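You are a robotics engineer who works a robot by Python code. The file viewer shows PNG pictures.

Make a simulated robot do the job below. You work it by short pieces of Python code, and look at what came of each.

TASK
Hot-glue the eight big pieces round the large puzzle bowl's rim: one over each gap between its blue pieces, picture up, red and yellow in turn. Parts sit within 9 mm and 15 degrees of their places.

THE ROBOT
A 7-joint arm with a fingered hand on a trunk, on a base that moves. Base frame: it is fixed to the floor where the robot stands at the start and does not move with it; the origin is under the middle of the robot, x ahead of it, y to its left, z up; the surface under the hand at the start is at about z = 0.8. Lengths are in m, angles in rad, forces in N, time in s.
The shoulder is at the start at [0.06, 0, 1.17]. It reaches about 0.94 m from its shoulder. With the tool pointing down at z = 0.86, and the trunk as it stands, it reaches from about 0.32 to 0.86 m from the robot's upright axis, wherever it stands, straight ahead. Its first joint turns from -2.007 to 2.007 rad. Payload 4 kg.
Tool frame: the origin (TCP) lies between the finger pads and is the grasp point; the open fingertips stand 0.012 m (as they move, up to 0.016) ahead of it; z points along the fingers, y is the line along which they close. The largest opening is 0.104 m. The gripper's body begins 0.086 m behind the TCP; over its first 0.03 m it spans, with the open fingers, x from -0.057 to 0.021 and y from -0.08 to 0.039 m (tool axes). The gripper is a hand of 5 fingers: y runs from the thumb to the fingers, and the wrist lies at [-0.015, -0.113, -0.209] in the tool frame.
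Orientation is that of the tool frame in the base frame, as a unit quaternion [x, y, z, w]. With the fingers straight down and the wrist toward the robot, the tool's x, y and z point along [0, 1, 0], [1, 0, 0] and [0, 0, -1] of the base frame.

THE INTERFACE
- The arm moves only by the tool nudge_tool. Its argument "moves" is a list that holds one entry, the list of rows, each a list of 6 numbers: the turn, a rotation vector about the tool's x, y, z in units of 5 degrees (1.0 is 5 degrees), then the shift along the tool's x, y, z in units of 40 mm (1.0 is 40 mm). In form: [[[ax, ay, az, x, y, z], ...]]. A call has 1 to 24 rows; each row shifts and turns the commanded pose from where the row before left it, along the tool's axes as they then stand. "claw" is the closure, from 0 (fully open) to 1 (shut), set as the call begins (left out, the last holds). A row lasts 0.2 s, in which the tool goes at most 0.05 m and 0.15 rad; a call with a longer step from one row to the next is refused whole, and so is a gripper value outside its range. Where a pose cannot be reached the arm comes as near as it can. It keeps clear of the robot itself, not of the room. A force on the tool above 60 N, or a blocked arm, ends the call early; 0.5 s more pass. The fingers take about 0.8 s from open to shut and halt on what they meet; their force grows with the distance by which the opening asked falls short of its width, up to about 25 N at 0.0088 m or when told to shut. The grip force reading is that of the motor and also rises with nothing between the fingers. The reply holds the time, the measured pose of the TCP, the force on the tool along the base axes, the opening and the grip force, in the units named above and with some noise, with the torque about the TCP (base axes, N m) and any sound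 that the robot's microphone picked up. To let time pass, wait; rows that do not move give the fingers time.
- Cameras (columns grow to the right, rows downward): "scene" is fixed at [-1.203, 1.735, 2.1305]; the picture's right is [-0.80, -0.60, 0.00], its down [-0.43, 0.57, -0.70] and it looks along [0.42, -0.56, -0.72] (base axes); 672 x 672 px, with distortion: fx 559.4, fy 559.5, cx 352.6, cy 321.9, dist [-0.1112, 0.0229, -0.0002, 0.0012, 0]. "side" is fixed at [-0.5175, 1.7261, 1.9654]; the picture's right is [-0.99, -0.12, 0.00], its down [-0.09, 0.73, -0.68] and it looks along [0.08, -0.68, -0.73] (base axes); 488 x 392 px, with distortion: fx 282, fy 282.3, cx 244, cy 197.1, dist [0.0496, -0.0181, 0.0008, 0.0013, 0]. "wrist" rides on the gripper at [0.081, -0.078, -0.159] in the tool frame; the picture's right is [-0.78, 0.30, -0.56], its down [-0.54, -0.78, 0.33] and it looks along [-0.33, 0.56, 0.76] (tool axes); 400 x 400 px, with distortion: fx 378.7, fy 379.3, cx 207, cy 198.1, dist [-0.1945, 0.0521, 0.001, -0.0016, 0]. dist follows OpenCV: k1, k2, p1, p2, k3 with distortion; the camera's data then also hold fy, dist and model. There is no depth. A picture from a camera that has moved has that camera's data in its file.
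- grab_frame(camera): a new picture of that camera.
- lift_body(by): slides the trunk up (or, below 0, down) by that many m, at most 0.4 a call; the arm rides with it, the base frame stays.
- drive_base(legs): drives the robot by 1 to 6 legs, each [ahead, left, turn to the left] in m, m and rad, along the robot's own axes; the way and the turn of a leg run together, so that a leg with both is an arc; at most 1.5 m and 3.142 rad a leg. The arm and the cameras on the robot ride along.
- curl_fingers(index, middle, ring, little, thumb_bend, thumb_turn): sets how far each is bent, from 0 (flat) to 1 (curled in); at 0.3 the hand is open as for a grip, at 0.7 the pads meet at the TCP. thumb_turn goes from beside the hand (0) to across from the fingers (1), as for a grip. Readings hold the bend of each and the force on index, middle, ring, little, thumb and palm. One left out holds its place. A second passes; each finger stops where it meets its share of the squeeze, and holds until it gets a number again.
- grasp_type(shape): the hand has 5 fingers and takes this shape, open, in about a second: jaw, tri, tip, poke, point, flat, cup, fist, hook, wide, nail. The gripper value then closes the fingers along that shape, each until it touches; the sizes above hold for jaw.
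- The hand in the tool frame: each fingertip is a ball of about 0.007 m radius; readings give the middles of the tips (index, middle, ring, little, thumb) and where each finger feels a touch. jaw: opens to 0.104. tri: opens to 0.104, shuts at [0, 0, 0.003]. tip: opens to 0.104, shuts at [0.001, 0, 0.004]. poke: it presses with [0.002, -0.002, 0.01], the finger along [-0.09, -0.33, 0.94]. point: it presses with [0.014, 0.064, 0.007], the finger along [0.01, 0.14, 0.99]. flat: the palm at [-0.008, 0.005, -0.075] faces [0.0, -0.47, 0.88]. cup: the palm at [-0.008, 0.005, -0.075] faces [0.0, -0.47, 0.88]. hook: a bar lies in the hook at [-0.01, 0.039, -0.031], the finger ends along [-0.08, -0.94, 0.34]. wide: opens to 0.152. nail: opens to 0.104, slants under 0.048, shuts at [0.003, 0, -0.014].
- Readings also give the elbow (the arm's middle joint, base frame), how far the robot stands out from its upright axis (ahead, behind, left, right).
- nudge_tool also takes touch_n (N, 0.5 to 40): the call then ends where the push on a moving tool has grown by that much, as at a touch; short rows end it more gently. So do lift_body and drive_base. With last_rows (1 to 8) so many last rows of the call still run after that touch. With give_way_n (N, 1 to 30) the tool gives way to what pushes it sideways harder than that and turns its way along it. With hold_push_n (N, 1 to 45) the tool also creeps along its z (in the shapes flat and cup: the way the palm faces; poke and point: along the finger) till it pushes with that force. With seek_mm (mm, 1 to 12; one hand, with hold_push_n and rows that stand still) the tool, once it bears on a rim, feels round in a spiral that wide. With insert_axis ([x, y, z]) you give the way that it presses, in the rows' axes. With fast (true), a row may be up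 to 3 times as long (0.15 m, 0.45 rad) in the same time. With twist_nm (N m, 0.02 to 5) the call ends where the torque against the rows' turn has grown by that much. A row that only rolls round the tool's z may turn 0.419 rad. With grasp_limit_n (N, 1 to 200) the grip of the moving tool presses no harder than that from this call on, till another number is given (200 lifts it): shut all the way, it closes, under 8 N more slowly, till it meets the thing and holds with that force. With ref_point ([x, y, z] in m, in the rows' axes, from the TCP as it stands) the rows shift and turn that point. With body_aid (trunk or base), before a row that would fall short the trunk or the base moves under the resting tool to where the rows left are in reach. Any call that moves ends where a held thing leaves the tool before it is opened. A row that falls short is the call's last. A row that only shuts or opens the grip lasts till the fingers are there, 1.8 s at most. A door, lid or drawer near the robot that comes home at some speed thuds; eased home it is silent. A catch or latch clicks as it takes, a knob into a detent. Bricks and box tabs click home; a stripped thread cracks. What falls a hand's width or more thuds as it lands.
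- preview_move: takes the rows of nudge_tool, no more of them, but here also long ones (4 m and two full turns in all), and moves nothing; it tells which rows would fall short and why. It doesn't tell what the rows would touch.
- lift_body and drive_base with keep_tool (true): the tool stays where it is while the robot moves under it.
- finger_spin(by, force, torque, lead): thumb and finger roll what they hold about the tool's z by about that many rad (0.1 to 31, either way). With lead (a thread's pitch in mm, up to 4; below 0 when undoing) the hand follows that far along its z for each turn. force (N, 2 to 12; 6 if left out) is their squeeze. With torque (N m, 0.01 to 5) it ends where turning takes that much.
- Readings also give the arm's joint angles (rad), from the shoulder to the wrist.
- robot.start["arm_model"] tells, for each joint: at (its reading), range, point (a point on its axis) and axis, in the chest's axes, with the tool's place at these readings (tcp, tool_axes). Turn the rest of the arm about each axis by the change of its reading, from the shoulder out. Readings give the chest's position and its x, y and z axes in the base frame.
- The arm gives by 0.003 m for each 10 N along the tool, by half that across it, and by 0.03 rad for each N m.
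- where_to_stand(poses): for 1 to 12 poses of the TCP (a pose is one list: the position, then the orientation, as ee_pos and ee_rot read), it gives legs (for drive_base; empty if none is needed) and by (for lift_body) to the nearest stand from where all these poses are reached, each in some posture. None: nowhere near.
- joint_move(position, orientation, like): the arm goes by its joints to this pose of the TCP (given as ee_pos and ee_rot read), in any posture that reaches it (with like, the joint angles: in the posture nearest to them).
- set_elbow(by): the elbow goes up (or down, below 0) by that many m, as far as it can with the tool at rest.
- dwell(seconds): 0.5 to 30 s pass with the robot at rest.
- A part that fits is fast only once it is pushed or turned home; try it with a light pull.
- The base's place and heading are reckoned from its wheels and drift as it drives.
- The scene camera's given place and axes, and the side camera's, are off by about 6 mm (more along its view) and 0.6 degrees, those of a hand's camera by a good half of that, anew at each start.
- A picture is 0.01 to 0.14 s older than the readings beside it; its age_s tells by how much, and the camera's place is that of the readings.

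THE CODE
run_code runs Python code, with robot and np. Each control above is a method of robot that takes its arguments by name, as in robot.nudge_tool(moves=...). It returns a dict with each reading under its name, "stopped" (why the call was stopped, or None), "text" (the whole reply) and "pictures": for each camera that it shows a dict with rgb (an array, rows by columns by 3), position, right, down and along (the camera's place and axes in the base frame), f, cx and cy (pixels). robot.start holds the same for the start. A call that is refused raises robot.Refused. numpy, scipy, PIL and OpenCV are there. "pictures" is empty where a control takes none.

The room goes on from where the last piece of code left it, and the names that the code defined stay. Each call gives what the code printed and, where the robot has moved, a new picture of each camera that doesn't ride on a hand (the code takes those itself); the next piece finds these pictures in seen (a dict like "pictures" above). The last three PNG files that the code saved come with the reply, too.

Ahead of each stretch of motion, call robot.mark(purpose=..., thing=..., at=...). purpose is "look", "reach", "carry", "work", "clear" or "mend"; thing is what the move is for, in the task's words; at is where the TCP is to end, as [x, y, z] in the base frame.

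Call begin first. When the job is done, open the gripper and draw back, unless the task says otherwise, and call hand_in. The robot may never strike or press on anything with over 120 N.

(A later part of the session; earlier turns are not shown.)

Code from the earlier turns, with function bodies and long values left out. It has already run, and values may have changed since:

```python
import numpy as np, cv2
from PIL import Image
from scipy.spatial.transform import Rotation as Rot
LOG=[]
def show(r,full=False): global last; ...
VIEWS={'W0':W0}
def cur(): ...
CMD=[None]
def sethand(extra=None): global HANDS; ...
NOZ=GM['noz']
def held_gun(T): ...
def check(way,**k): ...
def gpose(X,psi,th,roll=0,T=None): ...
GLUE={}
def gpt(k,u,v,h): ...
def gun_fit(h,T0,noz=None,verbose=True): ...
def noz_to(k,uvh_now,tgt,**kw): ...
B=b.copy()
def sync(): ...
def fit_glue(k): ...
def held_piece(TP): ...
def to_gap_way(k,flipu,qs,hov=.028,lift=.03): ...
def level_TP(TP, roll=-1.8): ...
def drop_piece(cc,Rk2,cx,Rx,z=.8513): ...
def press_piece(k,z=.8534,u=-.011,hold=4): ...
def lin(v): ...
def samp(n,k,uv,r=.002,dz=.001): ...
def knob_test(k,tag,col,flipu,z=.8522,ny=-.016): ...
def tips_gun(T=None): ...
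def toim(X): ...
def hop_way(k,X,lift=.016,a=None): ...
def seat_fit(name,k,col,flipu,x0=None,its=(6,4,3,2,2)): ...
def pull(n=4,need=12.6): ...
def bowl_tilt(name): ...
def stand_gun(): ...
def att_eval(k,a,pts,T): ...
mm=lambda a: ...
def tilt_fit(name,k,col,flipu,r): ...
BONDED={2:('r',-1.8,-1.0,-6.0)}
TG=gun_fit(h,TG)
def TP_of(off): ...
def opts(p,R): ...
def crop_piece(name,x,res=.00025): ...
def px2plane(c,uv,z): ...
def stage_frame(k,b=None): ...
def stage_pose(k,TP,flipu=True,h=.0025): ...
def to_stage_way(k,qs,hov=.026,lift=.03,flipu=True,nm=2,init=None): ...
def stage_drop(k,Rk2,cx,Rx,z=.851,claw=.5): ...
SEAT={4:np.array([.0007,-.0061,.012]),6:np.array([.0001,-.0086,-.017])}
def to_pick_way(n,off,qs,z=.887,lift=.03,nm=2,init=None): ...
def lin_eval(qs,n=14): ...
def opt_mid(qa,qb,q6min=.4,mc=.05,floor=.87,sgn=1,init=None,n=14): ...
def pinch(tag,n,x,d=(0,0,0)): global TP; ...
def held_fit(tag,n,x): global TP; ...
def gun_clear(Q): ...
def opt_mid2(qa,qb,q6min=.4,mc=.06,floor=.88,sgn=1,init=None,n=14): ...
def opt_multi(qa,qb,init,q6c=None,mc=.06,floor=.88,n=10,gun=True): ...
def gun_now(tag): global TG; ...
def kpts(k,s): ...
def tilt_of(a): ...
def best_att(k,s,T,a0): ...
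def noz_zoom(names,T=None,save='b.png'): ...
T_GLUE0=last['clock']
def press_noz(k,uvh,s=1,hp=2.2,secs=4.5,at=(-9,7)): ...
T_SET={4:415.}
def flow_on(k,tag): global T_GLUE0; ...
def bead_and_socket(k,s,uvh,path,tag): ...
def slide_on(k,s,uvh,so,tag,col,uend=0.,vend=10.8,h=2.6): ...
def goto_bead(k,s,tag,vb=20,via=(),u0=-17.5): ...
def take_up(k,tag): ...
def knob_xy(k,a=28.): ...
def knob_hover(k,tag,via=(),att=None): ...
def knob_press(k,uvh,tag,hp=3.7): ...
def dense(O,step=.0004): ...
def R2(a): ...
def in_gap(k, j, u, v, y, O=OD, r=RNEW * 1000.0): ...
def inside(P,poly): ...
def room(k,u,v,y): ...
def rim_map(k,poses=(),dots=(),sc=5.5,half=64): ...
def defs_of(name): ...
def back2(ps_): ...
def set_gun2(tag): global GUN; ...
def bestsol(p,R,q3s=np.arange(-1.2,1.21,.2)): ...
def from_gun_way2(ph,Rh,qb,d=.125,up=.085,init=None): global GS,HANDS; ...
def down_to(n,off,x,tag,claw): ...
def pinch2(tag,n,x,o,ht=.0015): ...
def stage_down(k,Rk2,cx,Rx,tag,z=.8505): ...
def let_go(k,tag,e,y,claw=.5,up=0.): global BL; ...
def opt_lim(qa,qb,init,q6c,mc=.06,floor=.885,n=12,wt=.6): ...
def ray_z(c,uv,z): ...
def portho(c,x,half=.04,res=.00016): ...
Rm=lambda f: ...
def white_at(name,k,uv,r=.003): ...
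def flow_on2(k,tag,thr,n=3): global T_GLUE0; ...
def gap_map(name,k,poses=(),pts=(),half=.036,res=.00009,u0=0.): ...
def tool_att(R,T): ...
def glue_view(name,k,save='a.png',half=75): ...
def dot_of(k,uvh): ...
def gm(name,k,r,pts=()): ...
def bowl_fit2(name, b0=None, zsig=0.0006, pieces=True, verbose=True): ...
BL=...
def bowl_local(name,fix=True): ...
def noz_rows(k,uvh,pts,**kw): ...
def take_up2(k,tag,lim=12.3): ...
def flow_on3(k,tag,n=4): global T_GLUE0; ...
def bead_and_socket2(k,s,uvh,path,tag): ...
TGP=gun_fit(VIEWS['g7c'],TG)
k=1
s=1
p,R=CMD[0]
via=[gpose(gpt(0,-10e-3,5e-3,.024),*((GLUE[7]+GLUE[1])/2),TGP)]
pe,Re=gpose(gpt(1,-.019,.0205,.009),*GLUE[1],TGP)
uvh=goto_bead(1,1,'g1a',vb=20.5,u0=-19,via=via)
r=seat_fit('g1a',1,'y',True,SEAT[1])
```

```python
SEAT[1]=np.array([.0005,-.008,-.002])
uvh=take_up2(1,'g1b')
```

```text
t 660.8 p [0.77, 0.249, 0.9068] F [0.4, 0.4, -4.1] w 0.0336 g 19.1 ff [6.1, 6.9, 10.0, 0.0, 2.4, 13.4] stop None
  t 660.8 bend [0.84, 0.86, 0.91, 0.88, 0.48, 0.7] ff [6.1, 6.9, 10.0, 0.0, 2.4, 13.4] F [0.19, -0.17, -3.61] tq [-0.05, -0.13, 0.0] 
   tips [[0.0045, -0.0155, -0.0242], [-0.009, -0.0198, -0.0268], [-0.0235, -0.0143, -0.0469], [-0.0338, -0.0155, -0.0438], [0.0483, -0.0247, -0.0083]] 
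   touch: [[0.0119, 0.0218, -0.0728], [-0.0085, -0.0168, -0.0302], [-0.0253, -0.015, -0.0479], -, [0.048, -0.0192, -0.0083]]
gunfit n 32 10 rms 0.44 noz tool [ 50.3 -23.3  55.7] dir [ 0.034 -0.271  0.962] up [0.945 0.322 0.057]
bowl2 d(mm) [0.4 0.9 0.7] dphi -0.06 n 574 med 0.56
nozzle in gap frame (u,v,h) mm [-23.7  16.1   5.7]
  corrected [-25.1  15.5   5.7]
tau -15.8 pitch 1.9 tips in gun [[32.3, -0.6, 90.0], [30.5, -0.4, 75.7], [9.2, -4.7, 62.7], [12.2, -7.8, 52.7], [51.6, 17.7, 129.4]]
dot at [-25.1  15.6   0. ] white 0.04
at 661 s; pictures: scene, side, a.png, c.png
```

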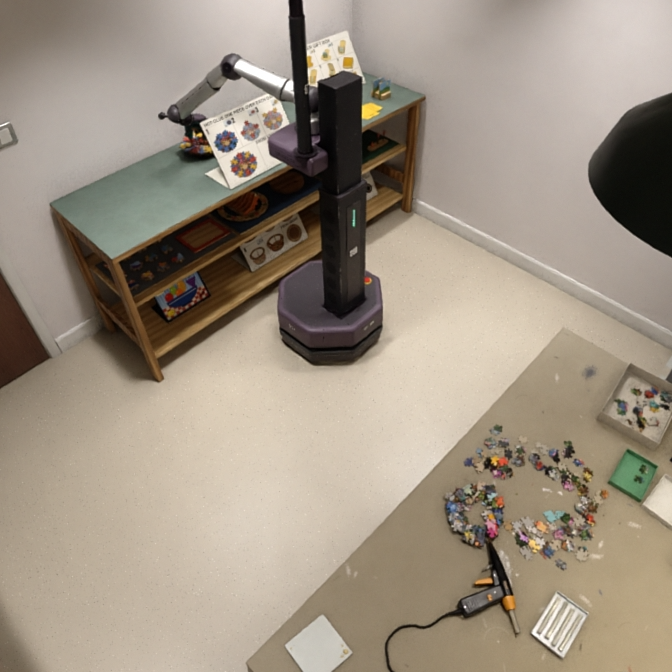

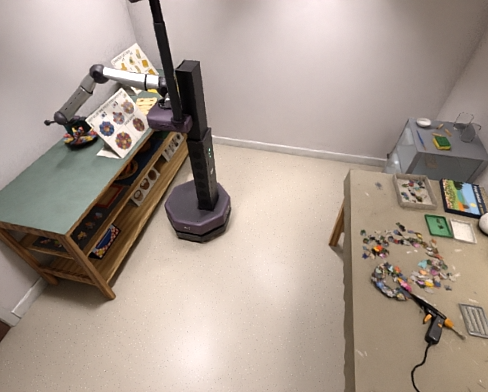

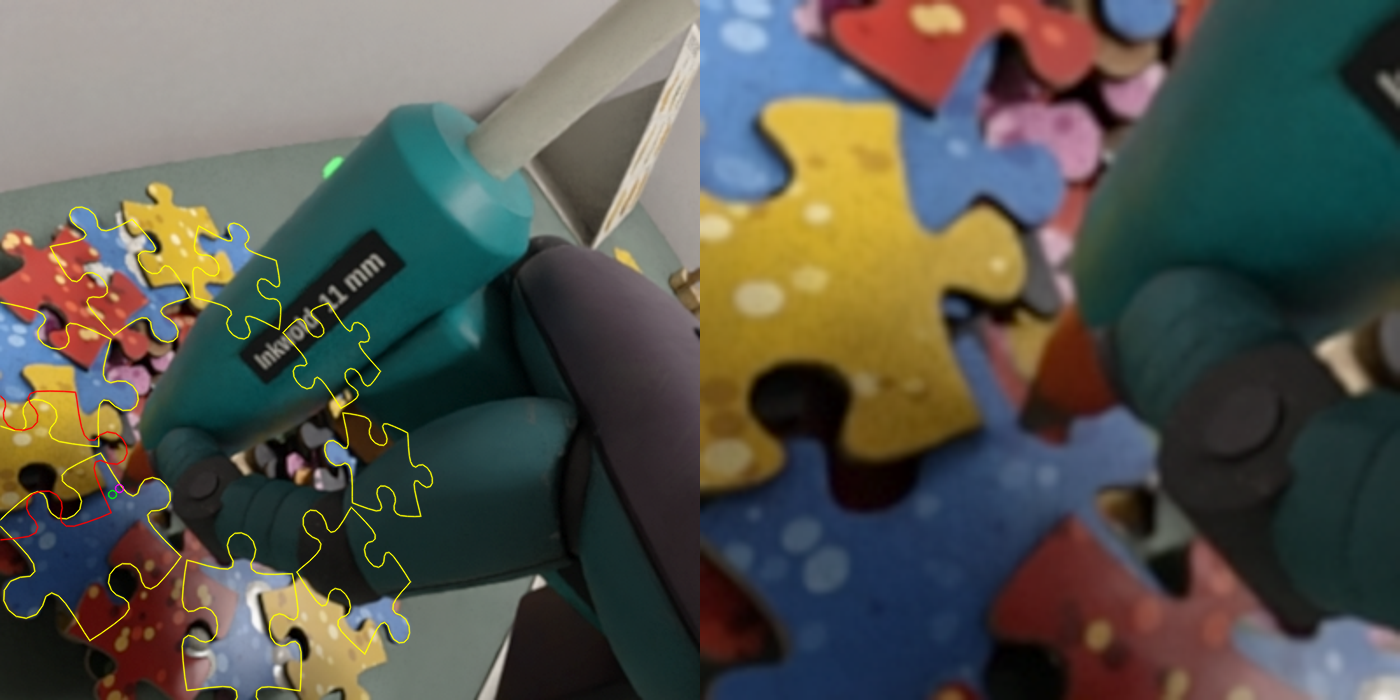

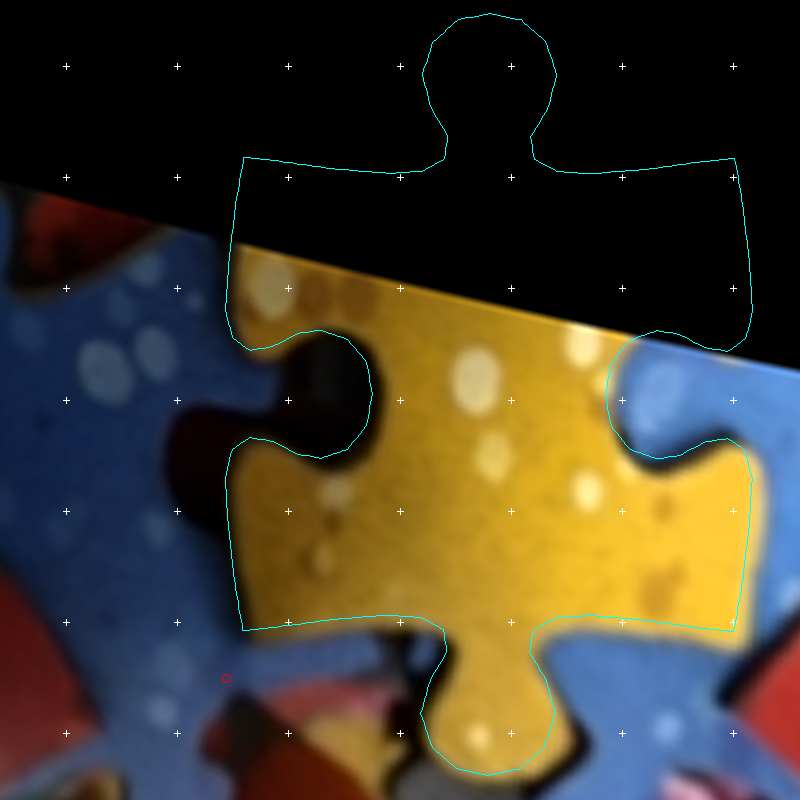

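```python
d=dot_of(k,uvh)
noz_to(k,uvh,[uvh+mm([-17.5,s*18.8,0])-d+[0,0,.007-uvh[2]]],v=.008,v0=1,v1=.7,pre=False)
uvh=flow_on3(k,'g1c')
print(uvh*1e3,Rot.from_matrix(cur()[1]).as_quat(), TG[0]+TG[1]@NOZ)
```

```text
t 661.7 p [0.7693, 0.256, 0.9067] F [0.2, -0.2, -3.5] w 0.0336 g 21.5 ff [6.1, 7.0, 12.7, 0.0, 2.6, 15.4] stop None
  err [-0.0012 -0.0019 -0.0015] [-0.0024 -0.0038 -0.0016] q [-0.312, 1.34, 0.323, 0.906, 1.838, -1.312, -1.038]
   ['touch: [[0.0124, 0.0218, -0.0727], [-0.0101, -0.0178, -0.0319], [-0.0243, -0.0143, -0.0491], -, [0.0482, -0.0187, -0.0072]]']
t 662.5 p [0.7694, 0.2562, 0.9071] F [0.6, -0.4, -3.6] w 0.0342 g 26.8 ff [8.2, 6.9, 16.8, 0.0, 3.5, 18.3] stop None
dot at [-17.6  20.5   0. ] h 7.1 white 0.0
t 664.0 p [0.7694, 0.2562, 0.907] F [0.0, -0.2, -3.5] w 0.0355 g 25.2 ff [10.0, 6.8, 12.3, 0.0, 3.4, 17.3] stop None
dot at [-17.7  19.7   0. ] h 6.9 white 0.0
tau -16.2 pitch 1.8 tips in gun [[27.8, 0.7, 89.7], [26.6, -1.0, 74.7], [10.5, -3.6, 62.0], [11.5, -7.9, 52.2], [51.7, 17.7, 129.5]]
[-17.7552  19.5548   6.9425] [ 0.9742  0.188  -0.003   0.125 ] [ 0.0499 -0.0238  0.0555]
at 664 s; pictures: scene, side, a.png, c.png
```

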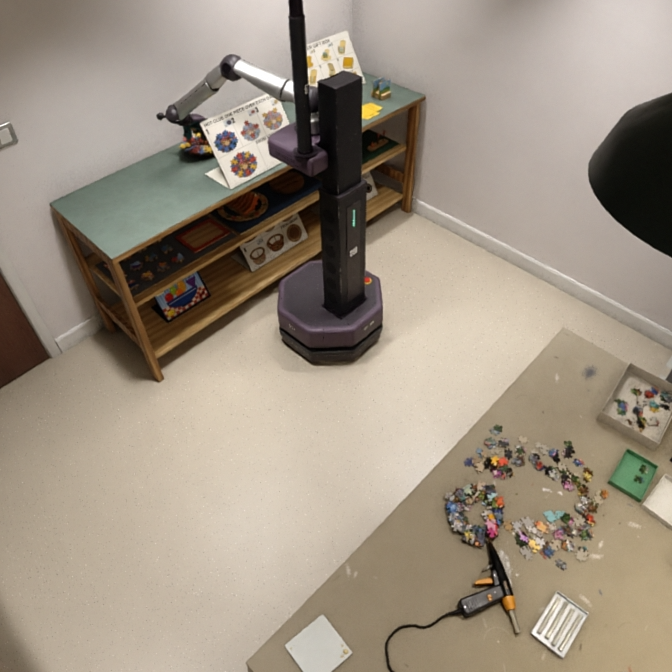

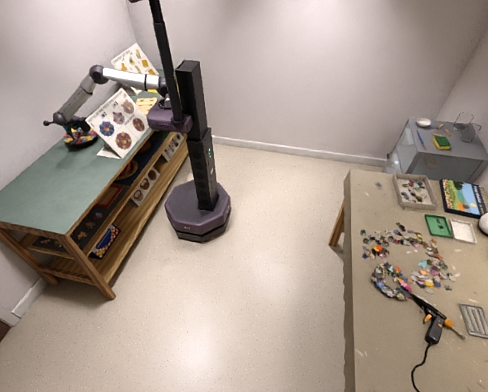

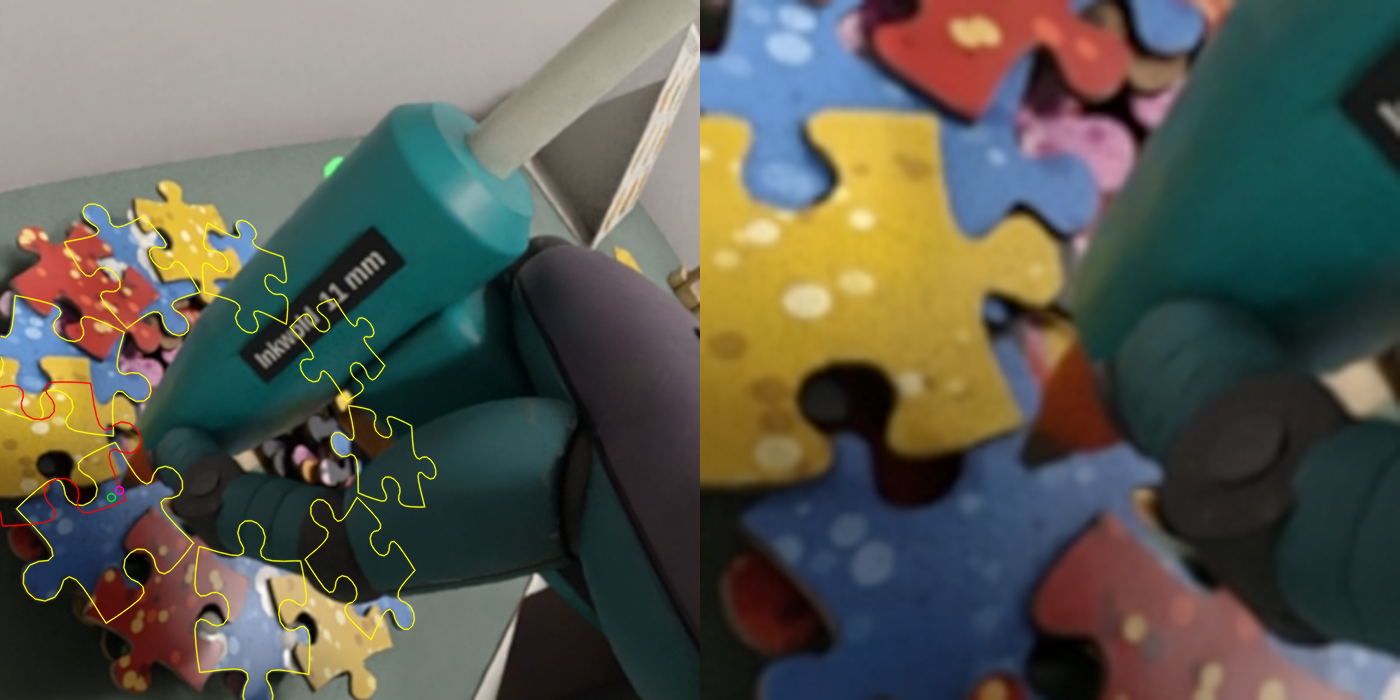

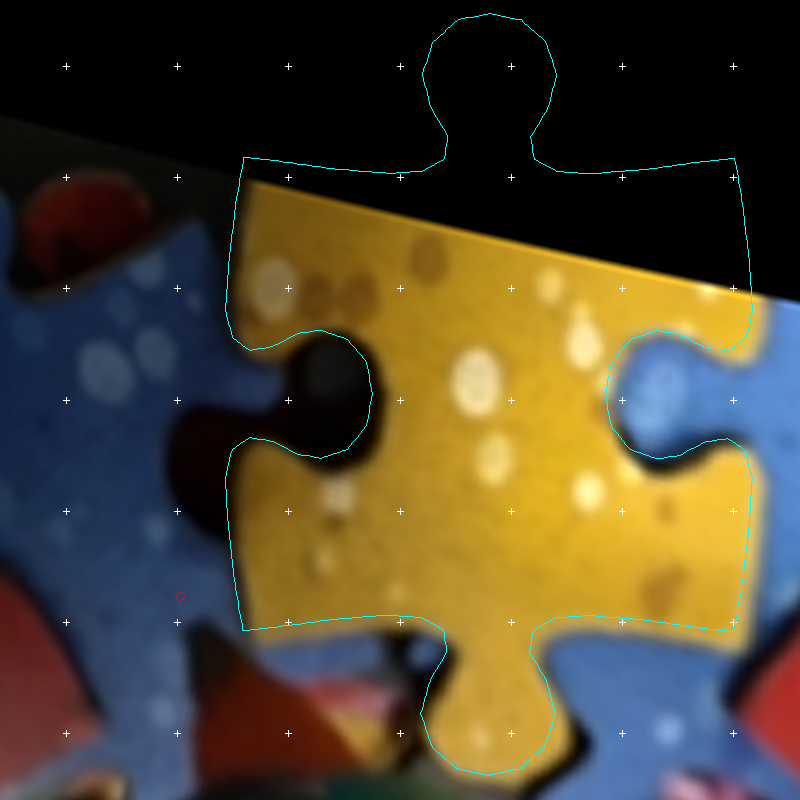

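```python
print(last['text'])
for l in LOG:
    if l.get('clock') in (596.8,597.7,617.6,618.7,641.6,642.5,644.8,662.5,664.0): print(l['clock'],l['bend'],l['finger forces'],l['fingertips'][:2],[x for x in l['text'].split('\n') if 'click' in x or 'sound' in x or 'hear' in x])
names=[n for n in VIEWS if n.startswith(('g3','g5','g7','g1'))]; print(names)
ims=[np.array(Image.fromarray(VIEWS[n]['rgb'][215:315,40:260]).resize((880,400),Image.BICUBIC)) for n in ['g3c','g5c','g7c','g1c'] if n in VIEWS]
Image.fromarray(np.vstack([np.hstack(ims[:2]),np.hstack(ims[2:])])).save('a.png')
```

```text
clock: 664.0
ee_pos: [0.7694, 0.2562, 0.907]
ee_rot: [0.974, 0.188, -0.003, 0.125]
contact_force: [0.0, -0.2, -3.5]
mean force: [0.07, -0.05, -3.45]
ft_torque: [-0.06, -0.16, -0.04]
grip_width: 0.0355
grasp_force: 25.2
shape: fingers
bend: [0.86, 0.87, 0.92, 0.88, 0.49, 0.7]
finger forces: [10.0, 6.8, 12.3, 0.0, 3.4, 17.3]
fingertips: [[0.0044, -0.0157, -0.0291], [-0.0104, -0.0187, -0.0308], [-0.0237, -0.016, -0.0463], [-0.0343, -0.0156, -0.0448], [0.0483, -0.0247, -0.0083]]
touch: [[0.0115, 0.0214, -0.0734], [-0.0101, -0.0175, -0.0341], [-0.024, -0.0151, -0.0493], -, [0.0477, -0.0188, -0.0064]]
joint angles: [-0.312, 1.339, 0.323, 0.906, 1.838, -1.312, -1.038]
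elbow: [0.4547, 0.2626, 1.2903]
trunk travel left (down, up): [-0.789, 0.201]
robot x, y, heading: [0.0622, 0.2033, -0.111]
stands out: [0.74, 0.276, 0.334, 0.276]
chest position: [0.0664, 0.2046, 1.2103]
chest axes: [[0.9938, -0.1115, -0.0025], [0.1115, 0.9938, -0.0015], [0.0027, 0.0012, 1.0]]
596.8 [0.86, 0.86, 0.91, 0.87, 0.44, 0.68] [7.3, 7.0, 15.6, 0.1, 3.0, 18.4] [[0.0039, -0.0162, -0.0275], [-0.0099, -0.0188, -0.0291]] []
597.7 [0.86, 0.87, 0.91, 0.87, 0.44, 0.69] [9.0, 6.7, 15.3, 0.0, 3.1, 19.2] [[0.0044, -0.0158, -0.0298], [-0.0104, -0.0183, -0.0297]] []
617.6 [0.86, 0.87, 0.92, 0.88, 0.47, 0.7] [7.8, 7.1, 13.5, 0.0, 3.3, 18.9] [[0.0036, -0.0161, -0.0302], [-0.0101, -0.0186, -0.0314]] []
618.7 [0.87, 0.87, 0.92, 0.88, 0.47, 0.7] [9.3, 7.6, 12.5, 0.0, 3.6, 19.9] [[0.0048, -0.0156, -0.0307], [-0.0099, -0.0181, -0.0314]] []
641.6 [0.86, 0.87, 0.92, 0.88, 0.48, 0.69] [7.2, 8.1, 10.6, 2.0, 2.4, 17.2] [[0.0039, -0.0157, -0.0298], [-0.0097, -0.019, -0.0295]] []
642.5 [0.87, 0.87, 0.92, 0.88, 0.48, 0.69] [10.4, 8.0, 14.4, 0.0, 3.4, 20.9] [[0.0031, -0.0159, -0.0301], [-0.0093, -0.0192, -0.0313]] []
644.8 [0.87, 0.87, 0.92, 0.88, 0.48, 0.69] [10.4, 7.9, 14.3, 0.1, 3.1, 20.6] [[0.0031, -0.0159, -0.0301], [-0.0093, -0.0192, -0.0313]] []
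662.5 [0.85, 0.86, 0.92, 0.88, 0.49, 0.7] [8.2, 6.9, 16.8, 0.0, 3.5, 18.3] [[0.0045, -0.0157, -0.027], [-0.0104, -0.0205, -0.0288]] []
664.0 [0.86, 0.87, 0.92, 0.88, 0.49, 0.7] [10.0, 6.8, 12.3, 0.0, 3.4, 17.3] [[0.0044, -0.0157, -0.0291], [-0.0104, -0.0187, -0.0308]] []
['g3a', 'g3b', 'g3c', 'g3d', 'g3e', 'g3f', 'g3g', 'g3h', 'g3i1', 'g3i2', 'g3j', 'g3k', 'g3l', 'g5a', 'g5b', 'g5c', 'g5d', 'g5e1', 'g5e2', 'g5f', 'g5g', 'g5h', 'g5i', 'g7a', 'g7b', 'g7c', 'g7d1', 'g7d2', 'g7e', 'g7f', 'g7g', 'g7h', 'g1a', 'g1b', 'g1c']
at 664 s; pictures: a.png
```

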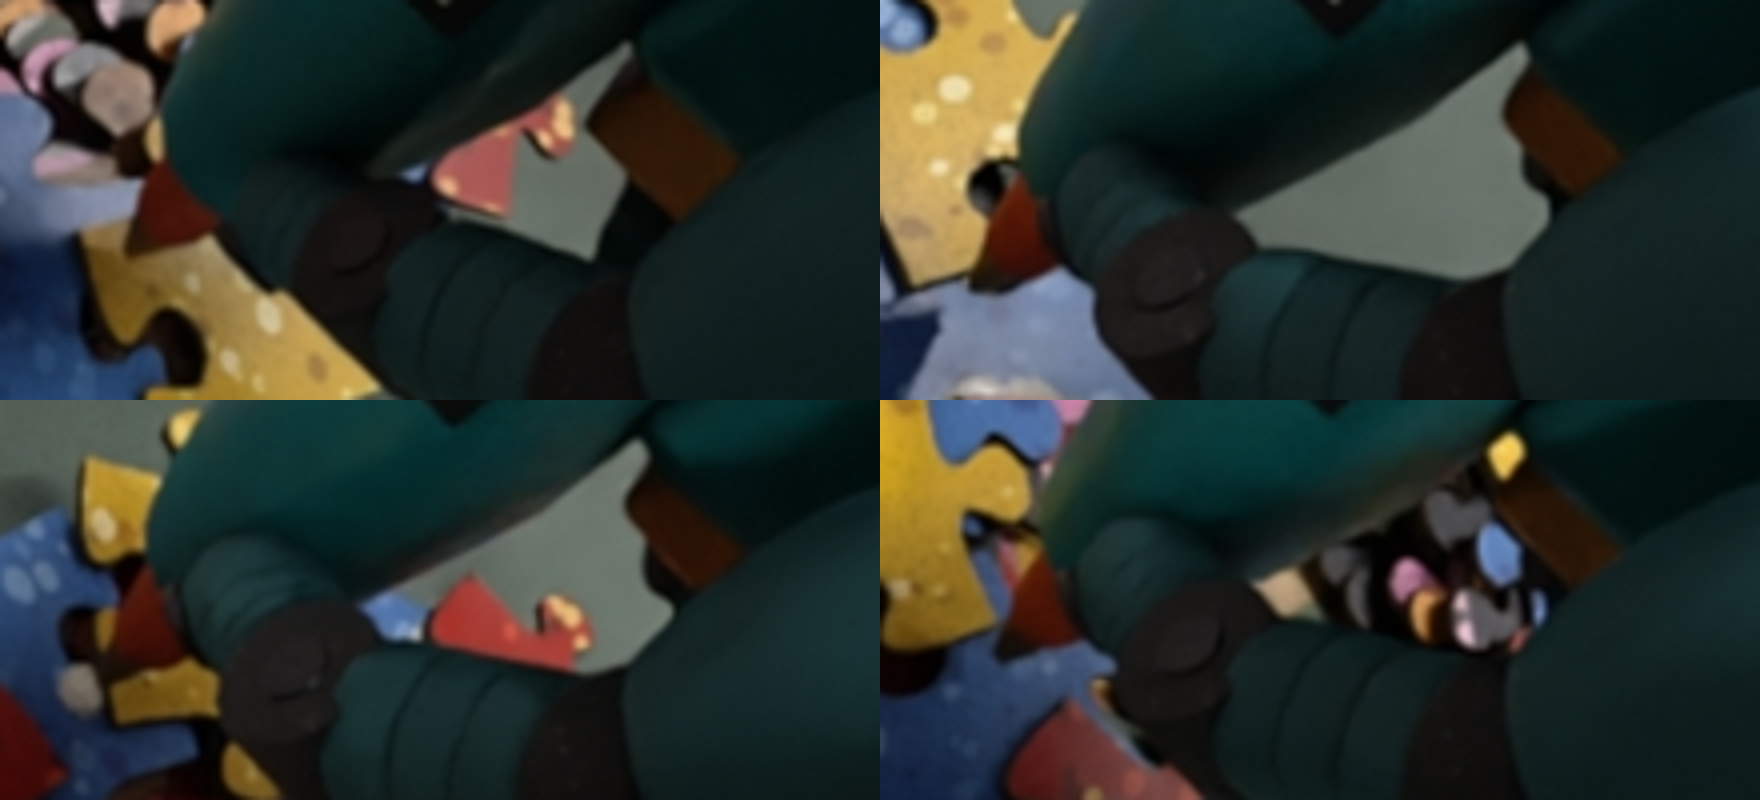

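```python
uvh=flow_on3(k,'g1d',n=1)
print(last['bend'],last['fingertips'][:2])
```

```text
t 664.9 p [0.7694, 0.2562, 0.907] F [-0.4, -0.3, -2.3] w 0.0362 g 28.9 ff [11.7, 7.0, 15.2, 0.1, 4.1, 19.6] stop None
dot at [-17.6  20.3   0. ] h 7.1 white 0.4
tau -16.4 pitch 1.7 tips in gun [[27.1, 0.7, 89.4], [26.2, -1.9, 75.0], [9.6, -3.3, 60.8], [11.9, -8.7, 52.5], [51.9, 17.5, 129.6]]
[0.86, 0.87, 0.92, 0.88, 0.49, 0.7] [[0.0041, -0.016, -0.0302], [-0.0104, -0.0183, -0.0314]]
at 665 s; pictures: scene, side, a.png, c.png
```

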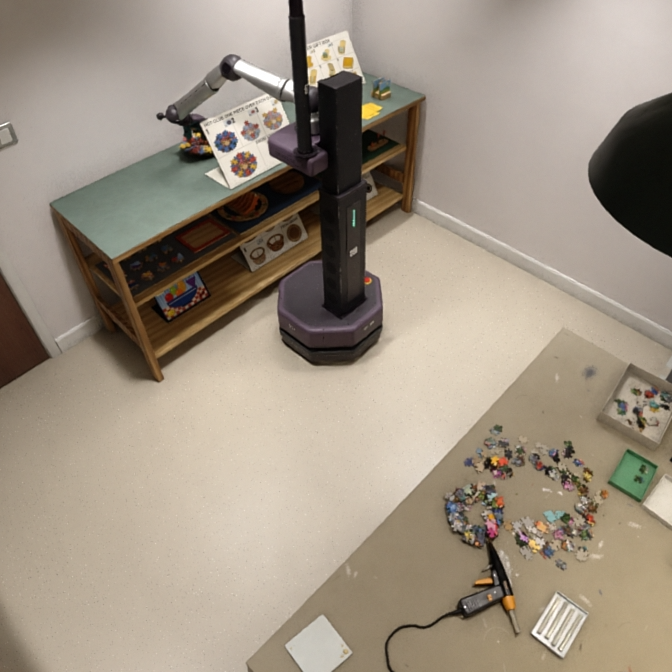

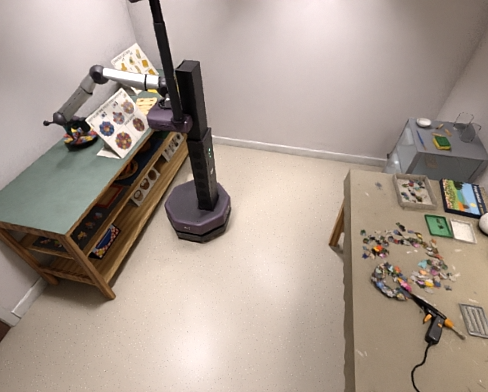

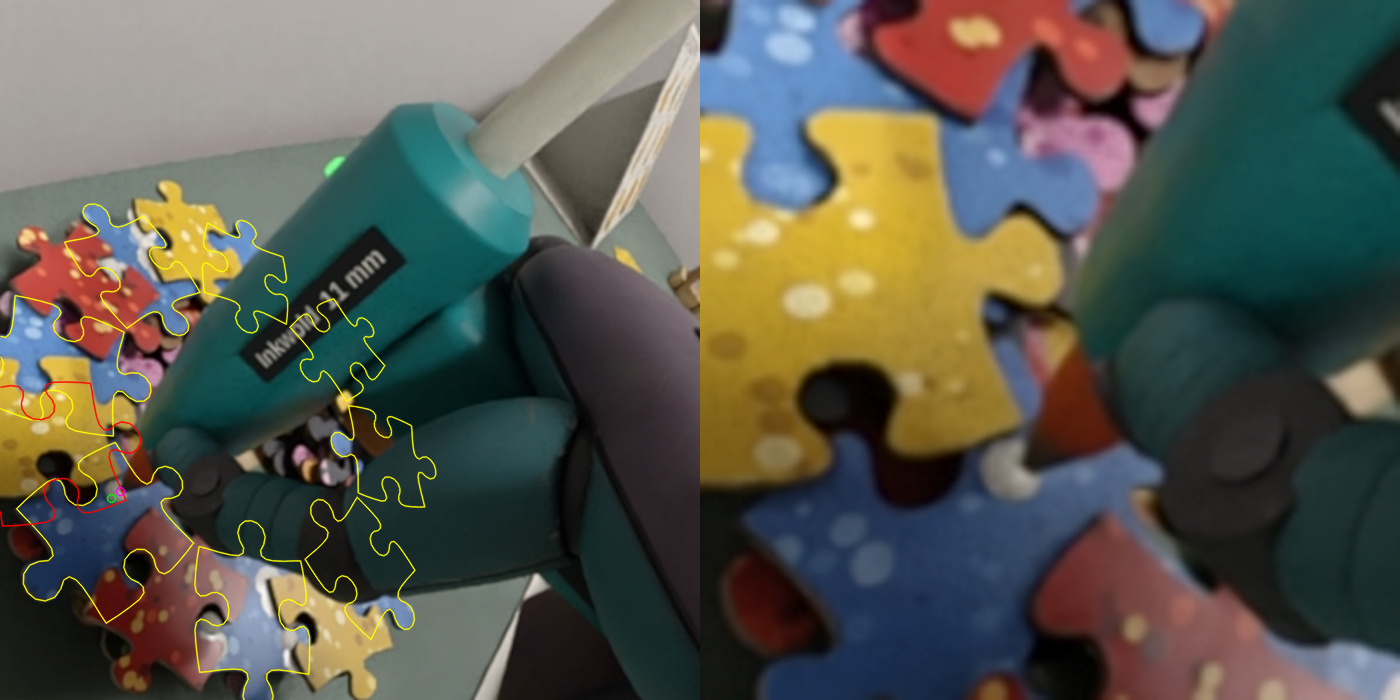

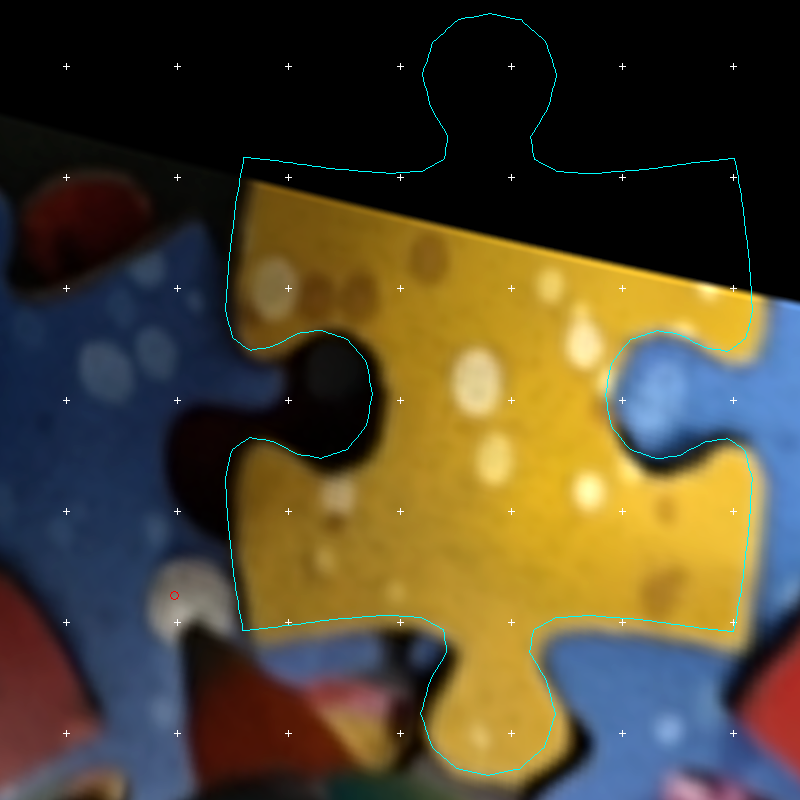

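```python
uvh,so,r=bead_and_socket2(k,s,uvh,[(-9,22.2),(-2,22.4),(5,21),(12.5,20.4)],'g1e')
```

```text
t 667.1 p [0.7819, 0.2838, 0.9077] F [-0.5, 0.0, -4.5] w 0.0362 g 28.6 ff [11.7, 6.9, 15.1, 0.0, 4.1, 19.6] stop None
  err [-0.0016 -0.0012 -0.0007] [-0.002  -0.0058 -0.0013] q [-0.361, 1.405, 0.34, 0.757, 1.85, -1.367, -1.098]
   ['touch: [[0.0043, -0.0116, -0.0338], [-0.0096, -0.0179, -0.0353], [-0.0261, -0.0158, -0.0482], -, [0.0485, -0.0198, -0.0068]]']
t 668.6 p [0.782, 0.2838, 0.9077] F [1.0, 0.4, -4.0] w 0.0321 g 21.3 ff [9.8, 0.0, 15.4, 0.0, 2.8, 13.8] stop None
gunfit n 32 13 rms 0.41 noz tool [ 49. -21.  57.] dir [ 0.025 -0.262  0.965] up [0.939 0.338 0.067]
bowl2 d(mm) [-0.9  1.2  0.9] dphi -0.13 n 384 med 0.67
nozzle in gap frame (u,v,h) mm [10.1 18.6  6.1]
  corrected [ 8.7 17.9  6.1]
tau -15.2 pitch 1.4 tips in gun [[33.6, -1.3, 91.1], [39.5, -7.2, 77.5], [9.0, -1.9, 61.2], [11.5, -6.9, 52.5], [51.5, 19.3, 129.8]]
t 670.2 p [0.8176, 0.2567, 0.9074] F [-0.7, -0.3, -3.4] w 0.0318 g 20.6 ff [8.3, 0.1, 16.6, 0.1, 3.2, 13.0] stop None
  err [-0.0002 -0.0025 -0.0014] [-0.0024 -0.0038 -0.0016] q [-0.339, 1.497, 0.346, 0.548, 1.847, -1.365, -1.237]
   ['touch: [[0.0114, 0.0218, -0.0733], -, [-0.026, -0.017, -0.0487], -, [0.0477, -0.0182, -0.0068]]']
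gunfit n 32 13 rms 0.38 noz tool [ 48.6 -22.7  56.8] dir [ 0.023 -0.274  0.961] up [0.939 0.337 0.074]
bowl2 d(mm) [ 0.4 -0.2  0. ] dphi -0.12 n 374 med 0.60
nozzle in gap frame (u,v,h) mm [  3.3 -21.8   6.8]
  corrected [  2.  -22.4   6.8]
socket [  0.5 -24.2] age 5.300000000000068
piece y [0.8432 0.2858 0.8402] ypr [-116.1   -0.     0. ] n [77] med 0.49
seat (u,v) mm [ 0.9 -7.8] yaw -0.0
at 670 s; pictures: scene, side, a.png, b.png, c.png
```

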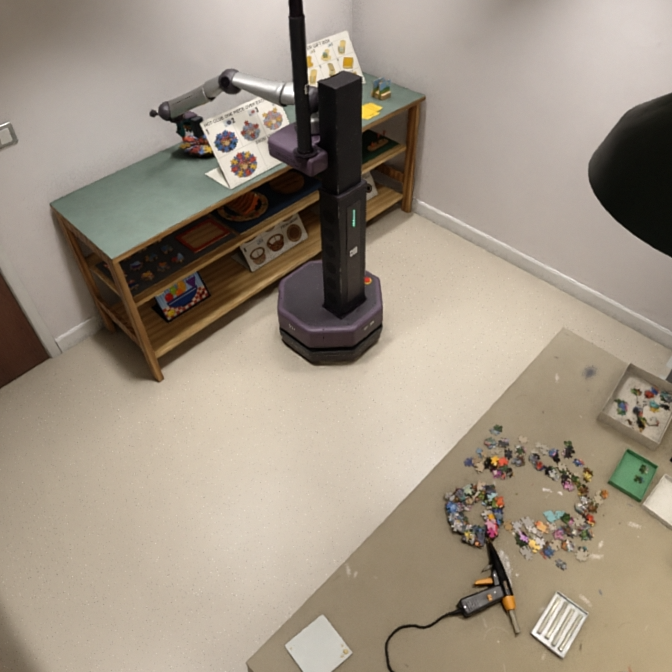

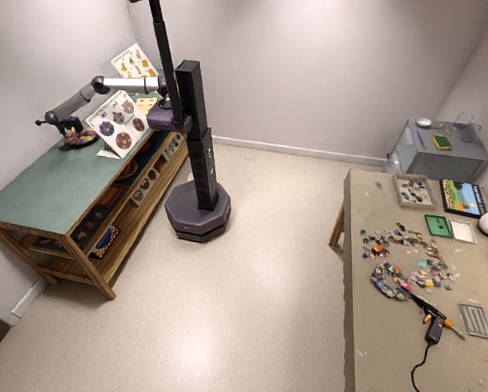

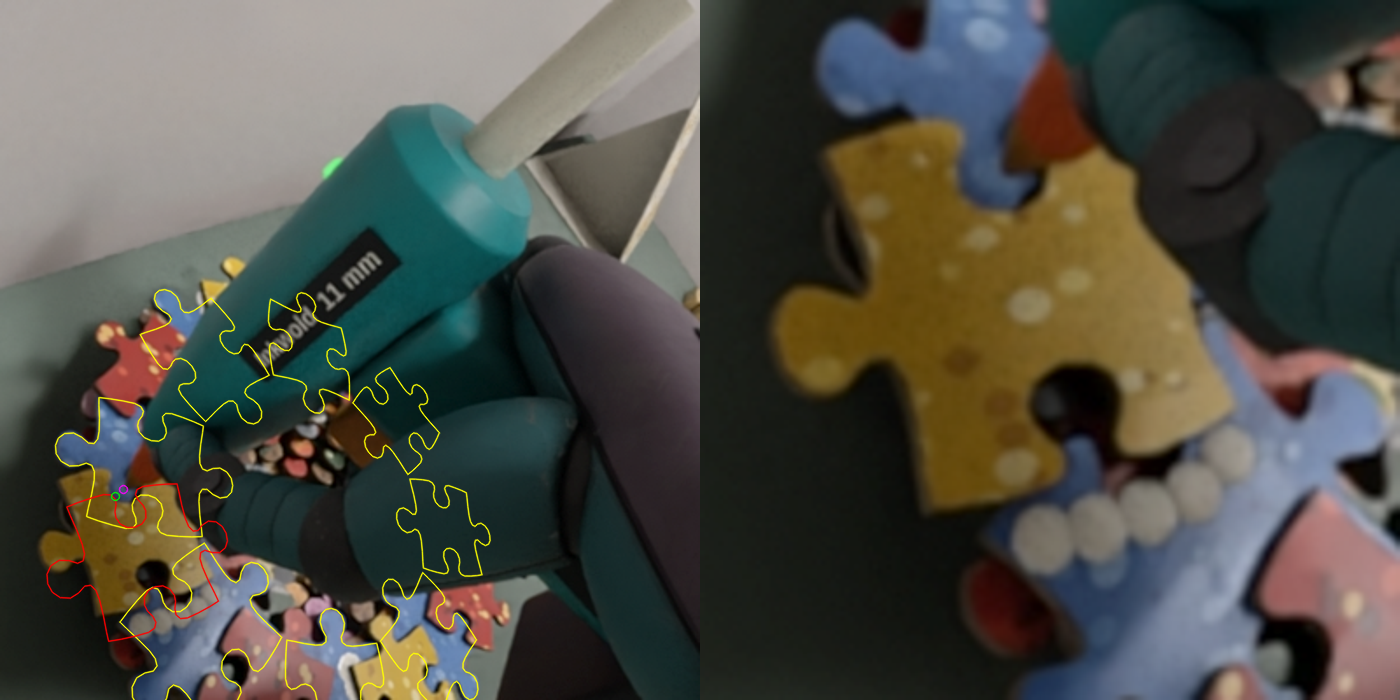

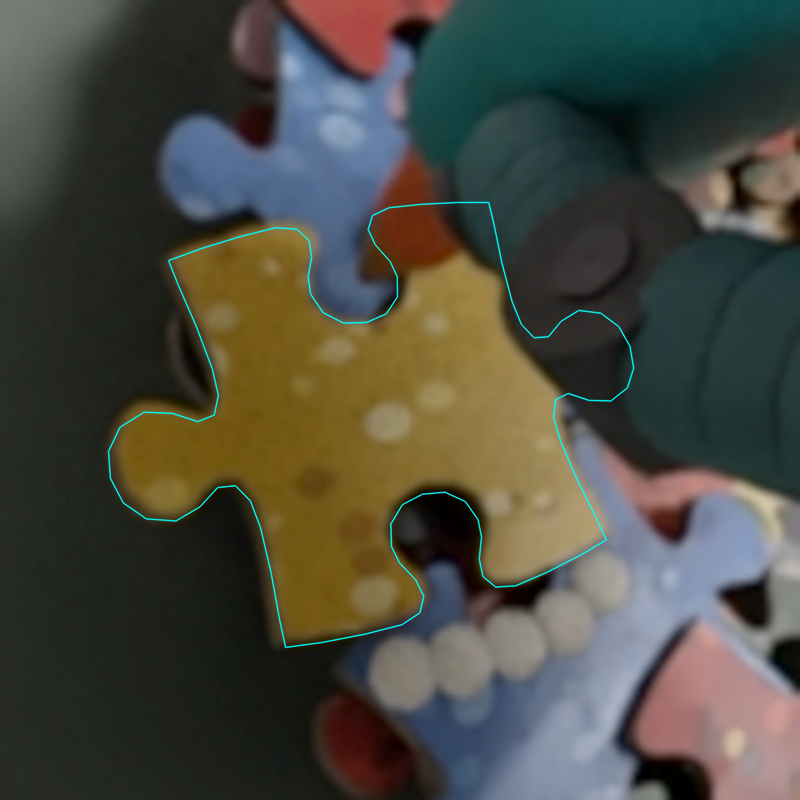

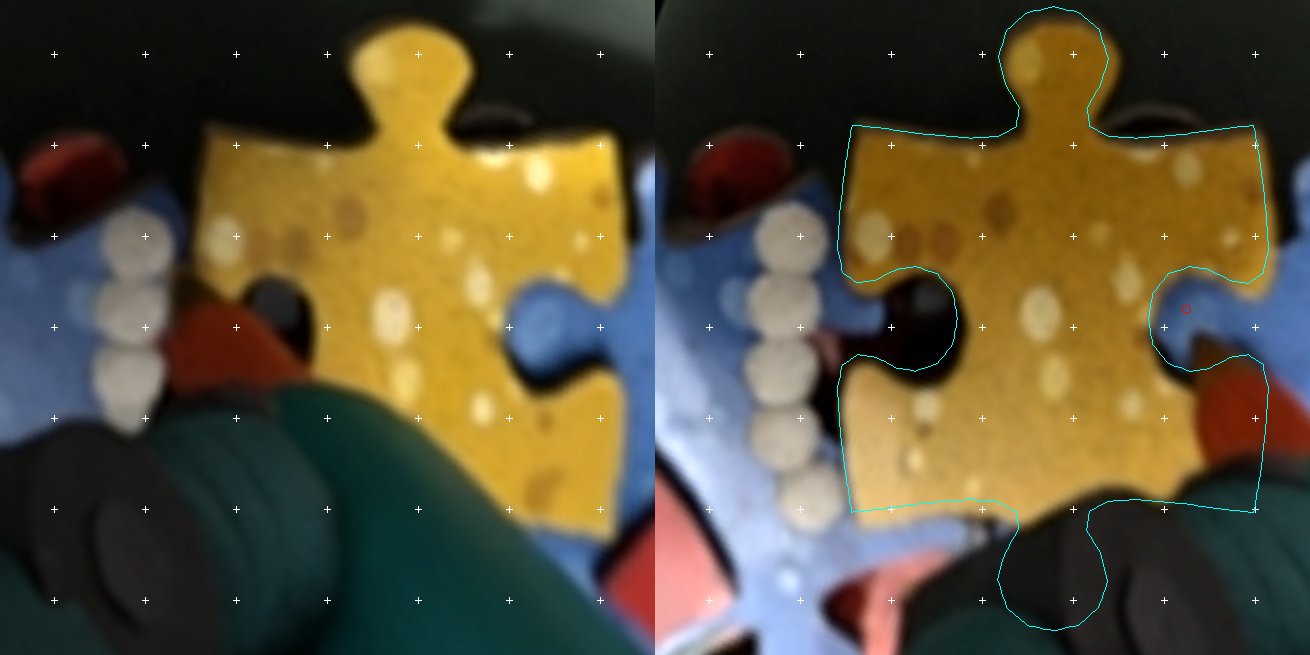

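```python
r_=noz_rows(k,uvh,[(1.3,-23.3,5.2),(.9,-23.7,3.2),(.8,-23.5,1.8),(.8,-23.5,1.8),(.8,-23.5,1.8)])
print(last.get('mean force'))
uvh2=glue_view('g1f',k); print('age',last['clock']-T_GLUE0)
r=seat_fit('g1f',k,'y',True,r); gm('g1f',k,r,[uvh2])
```

```text
t 671.3 p [0.8183, 0.2569, 0.9026] F [-0.1, 0.7, -4.7] w 0.0318 g 20.6 ff [8.4, 0.0, 16.6, 0.1, 3.2, 13.1] stop None
  err [ 0.  -0.8 -1.2]
[-0.34, 0.15, -3.3]
gunfit n 32 13 rms 0.39 noz tool [ 48.6 -22.5  56.9] dir [ 0.024 -0.274  0.962] up [0.939 0.336 0.073]
bowl2 d(mm) [ 0.1  0.5 -0. ] dphi -0.16 n 362 med 0.59
nozzle in gap frame (u,v,h) mm [  2.5 -23.1   2. ]
  corrected [  1.2 -23.7   2. ]
age 6.399999999999977
piece y [0.8428 0.2865 0.8402] ypr [-116.3   -0.     0. ] n [71] med 0.51
seat (u,v) mm [ 0.8 -7.7] yaw -0.2
at 671 s; pictures: scene, side, a.png, b.png, c.png
```

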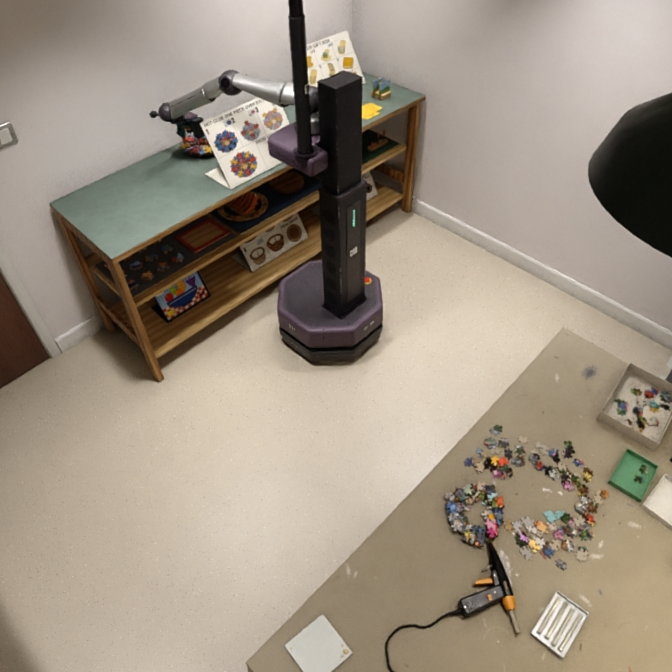

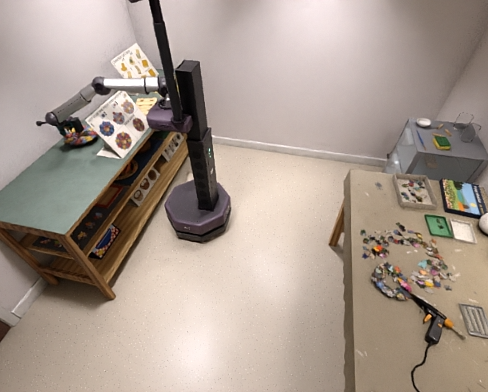

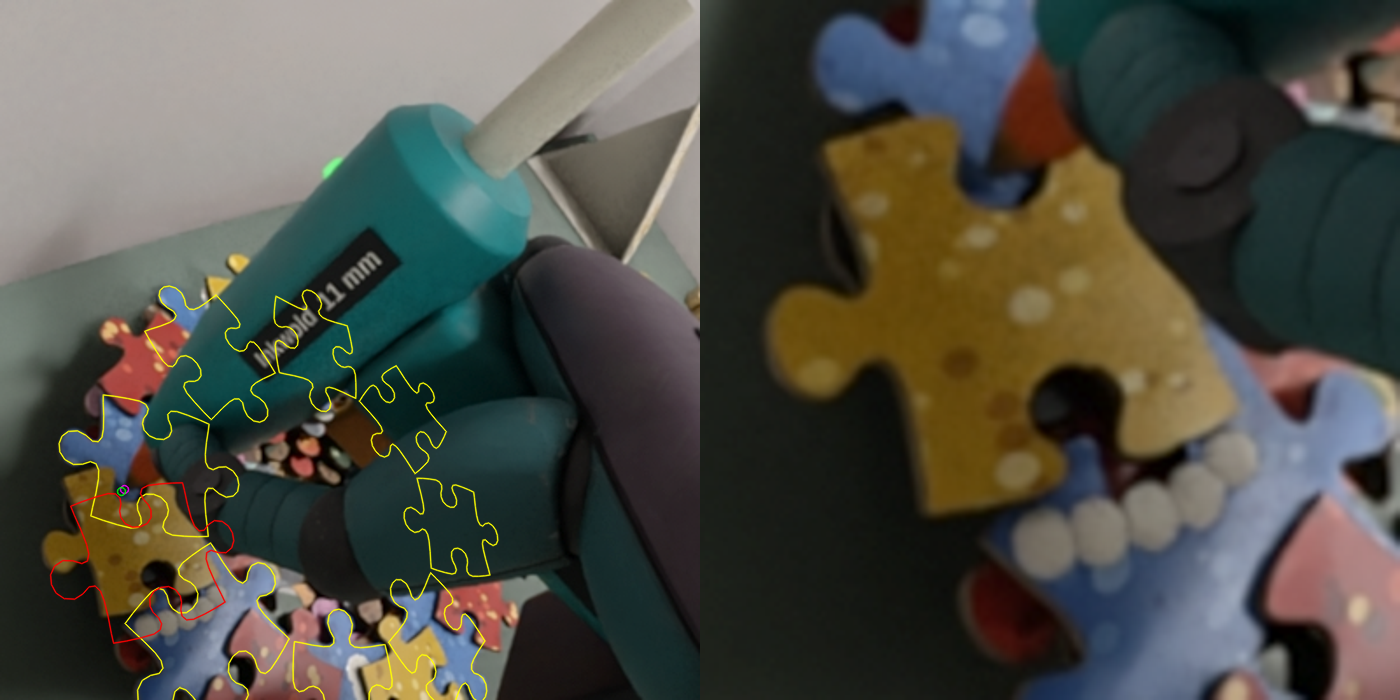

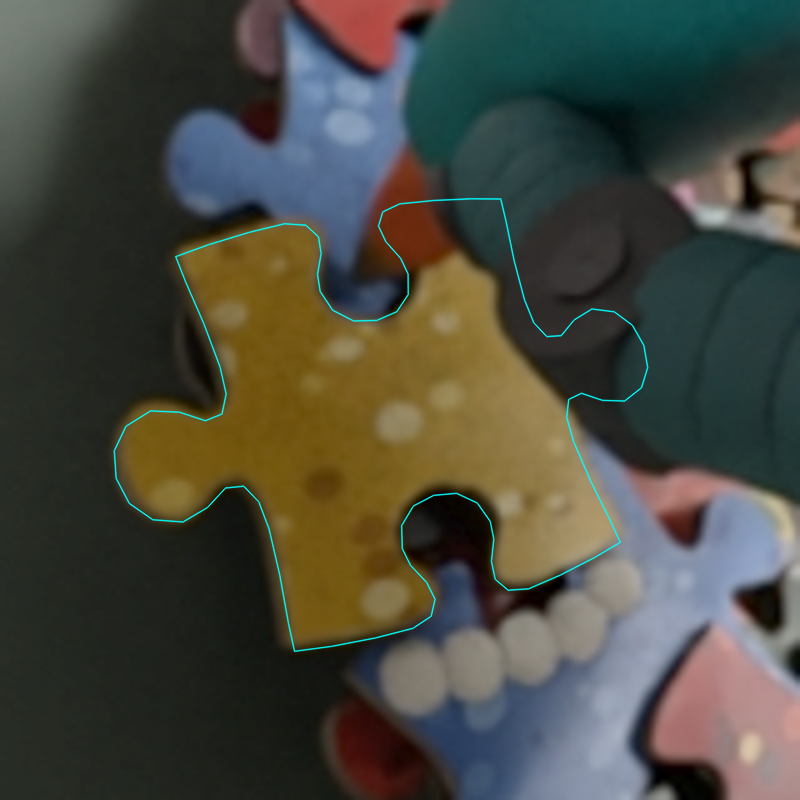

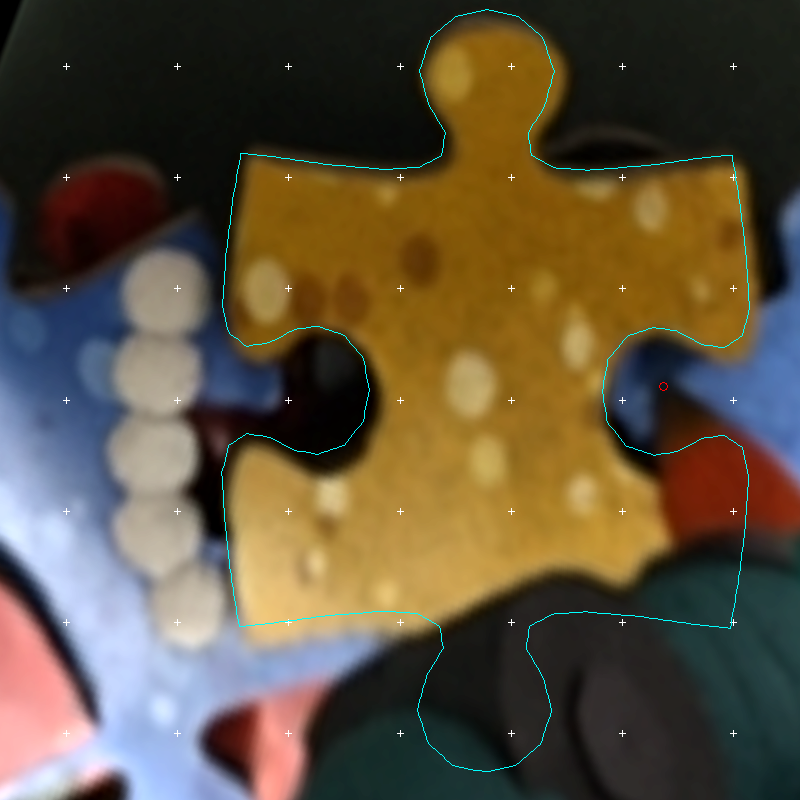

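```python
uvh=uvh2
r_=noz_rows(k,uvh,[(0.9,-20.5,1.85),(.6,-16.5,1.8),(.4,-12.5,1.8),(.3,-9.8,1.85),(.3,-9.8,1.85)])
uvh=glue_view('g1g',k); print('age',last['clock']-T_GLUE0)
r=seat_fit('g1g',k,'y',True,[r[0],0.001,r[2]]); gm('g1g',k,r,[uvh])
```

```text
t 672.7 p [0.8045, 0.2622, 0.9033] F [0.6, 0.8, -3.2] w 0.032 g 20.5 ff [8.2, 0.0, 17.1, 0.0, 2.9, 13.1] stop None
  err [-0.8 -0.8 -0.3]
gunfit n 32 12 rms 0.46 noz tool [ 48.7 -22.5  56.6] dir [ 0.024 -0.272  0.962] up [0.937 0.342 0.073]
bowl2 d(mm) [-0.8  0.3  1.4] dphi 0.38 n 413 med 0.62
nozzle in gap frame (u,v,h) mm [  1.5 -10.9   2. ]
  corrected [  0.1 -11.5   2. ]
age 7.800000000000068
piece y [0.8345 0.289  0.8416] ypr [-117.2   -0.     0. ] n [91] med 0.51
seat (u,v) mm [ 0.1 -0.6] yaw -1.7
at 673 s; pictures: scene, side, a.png, b.png, c.png
```

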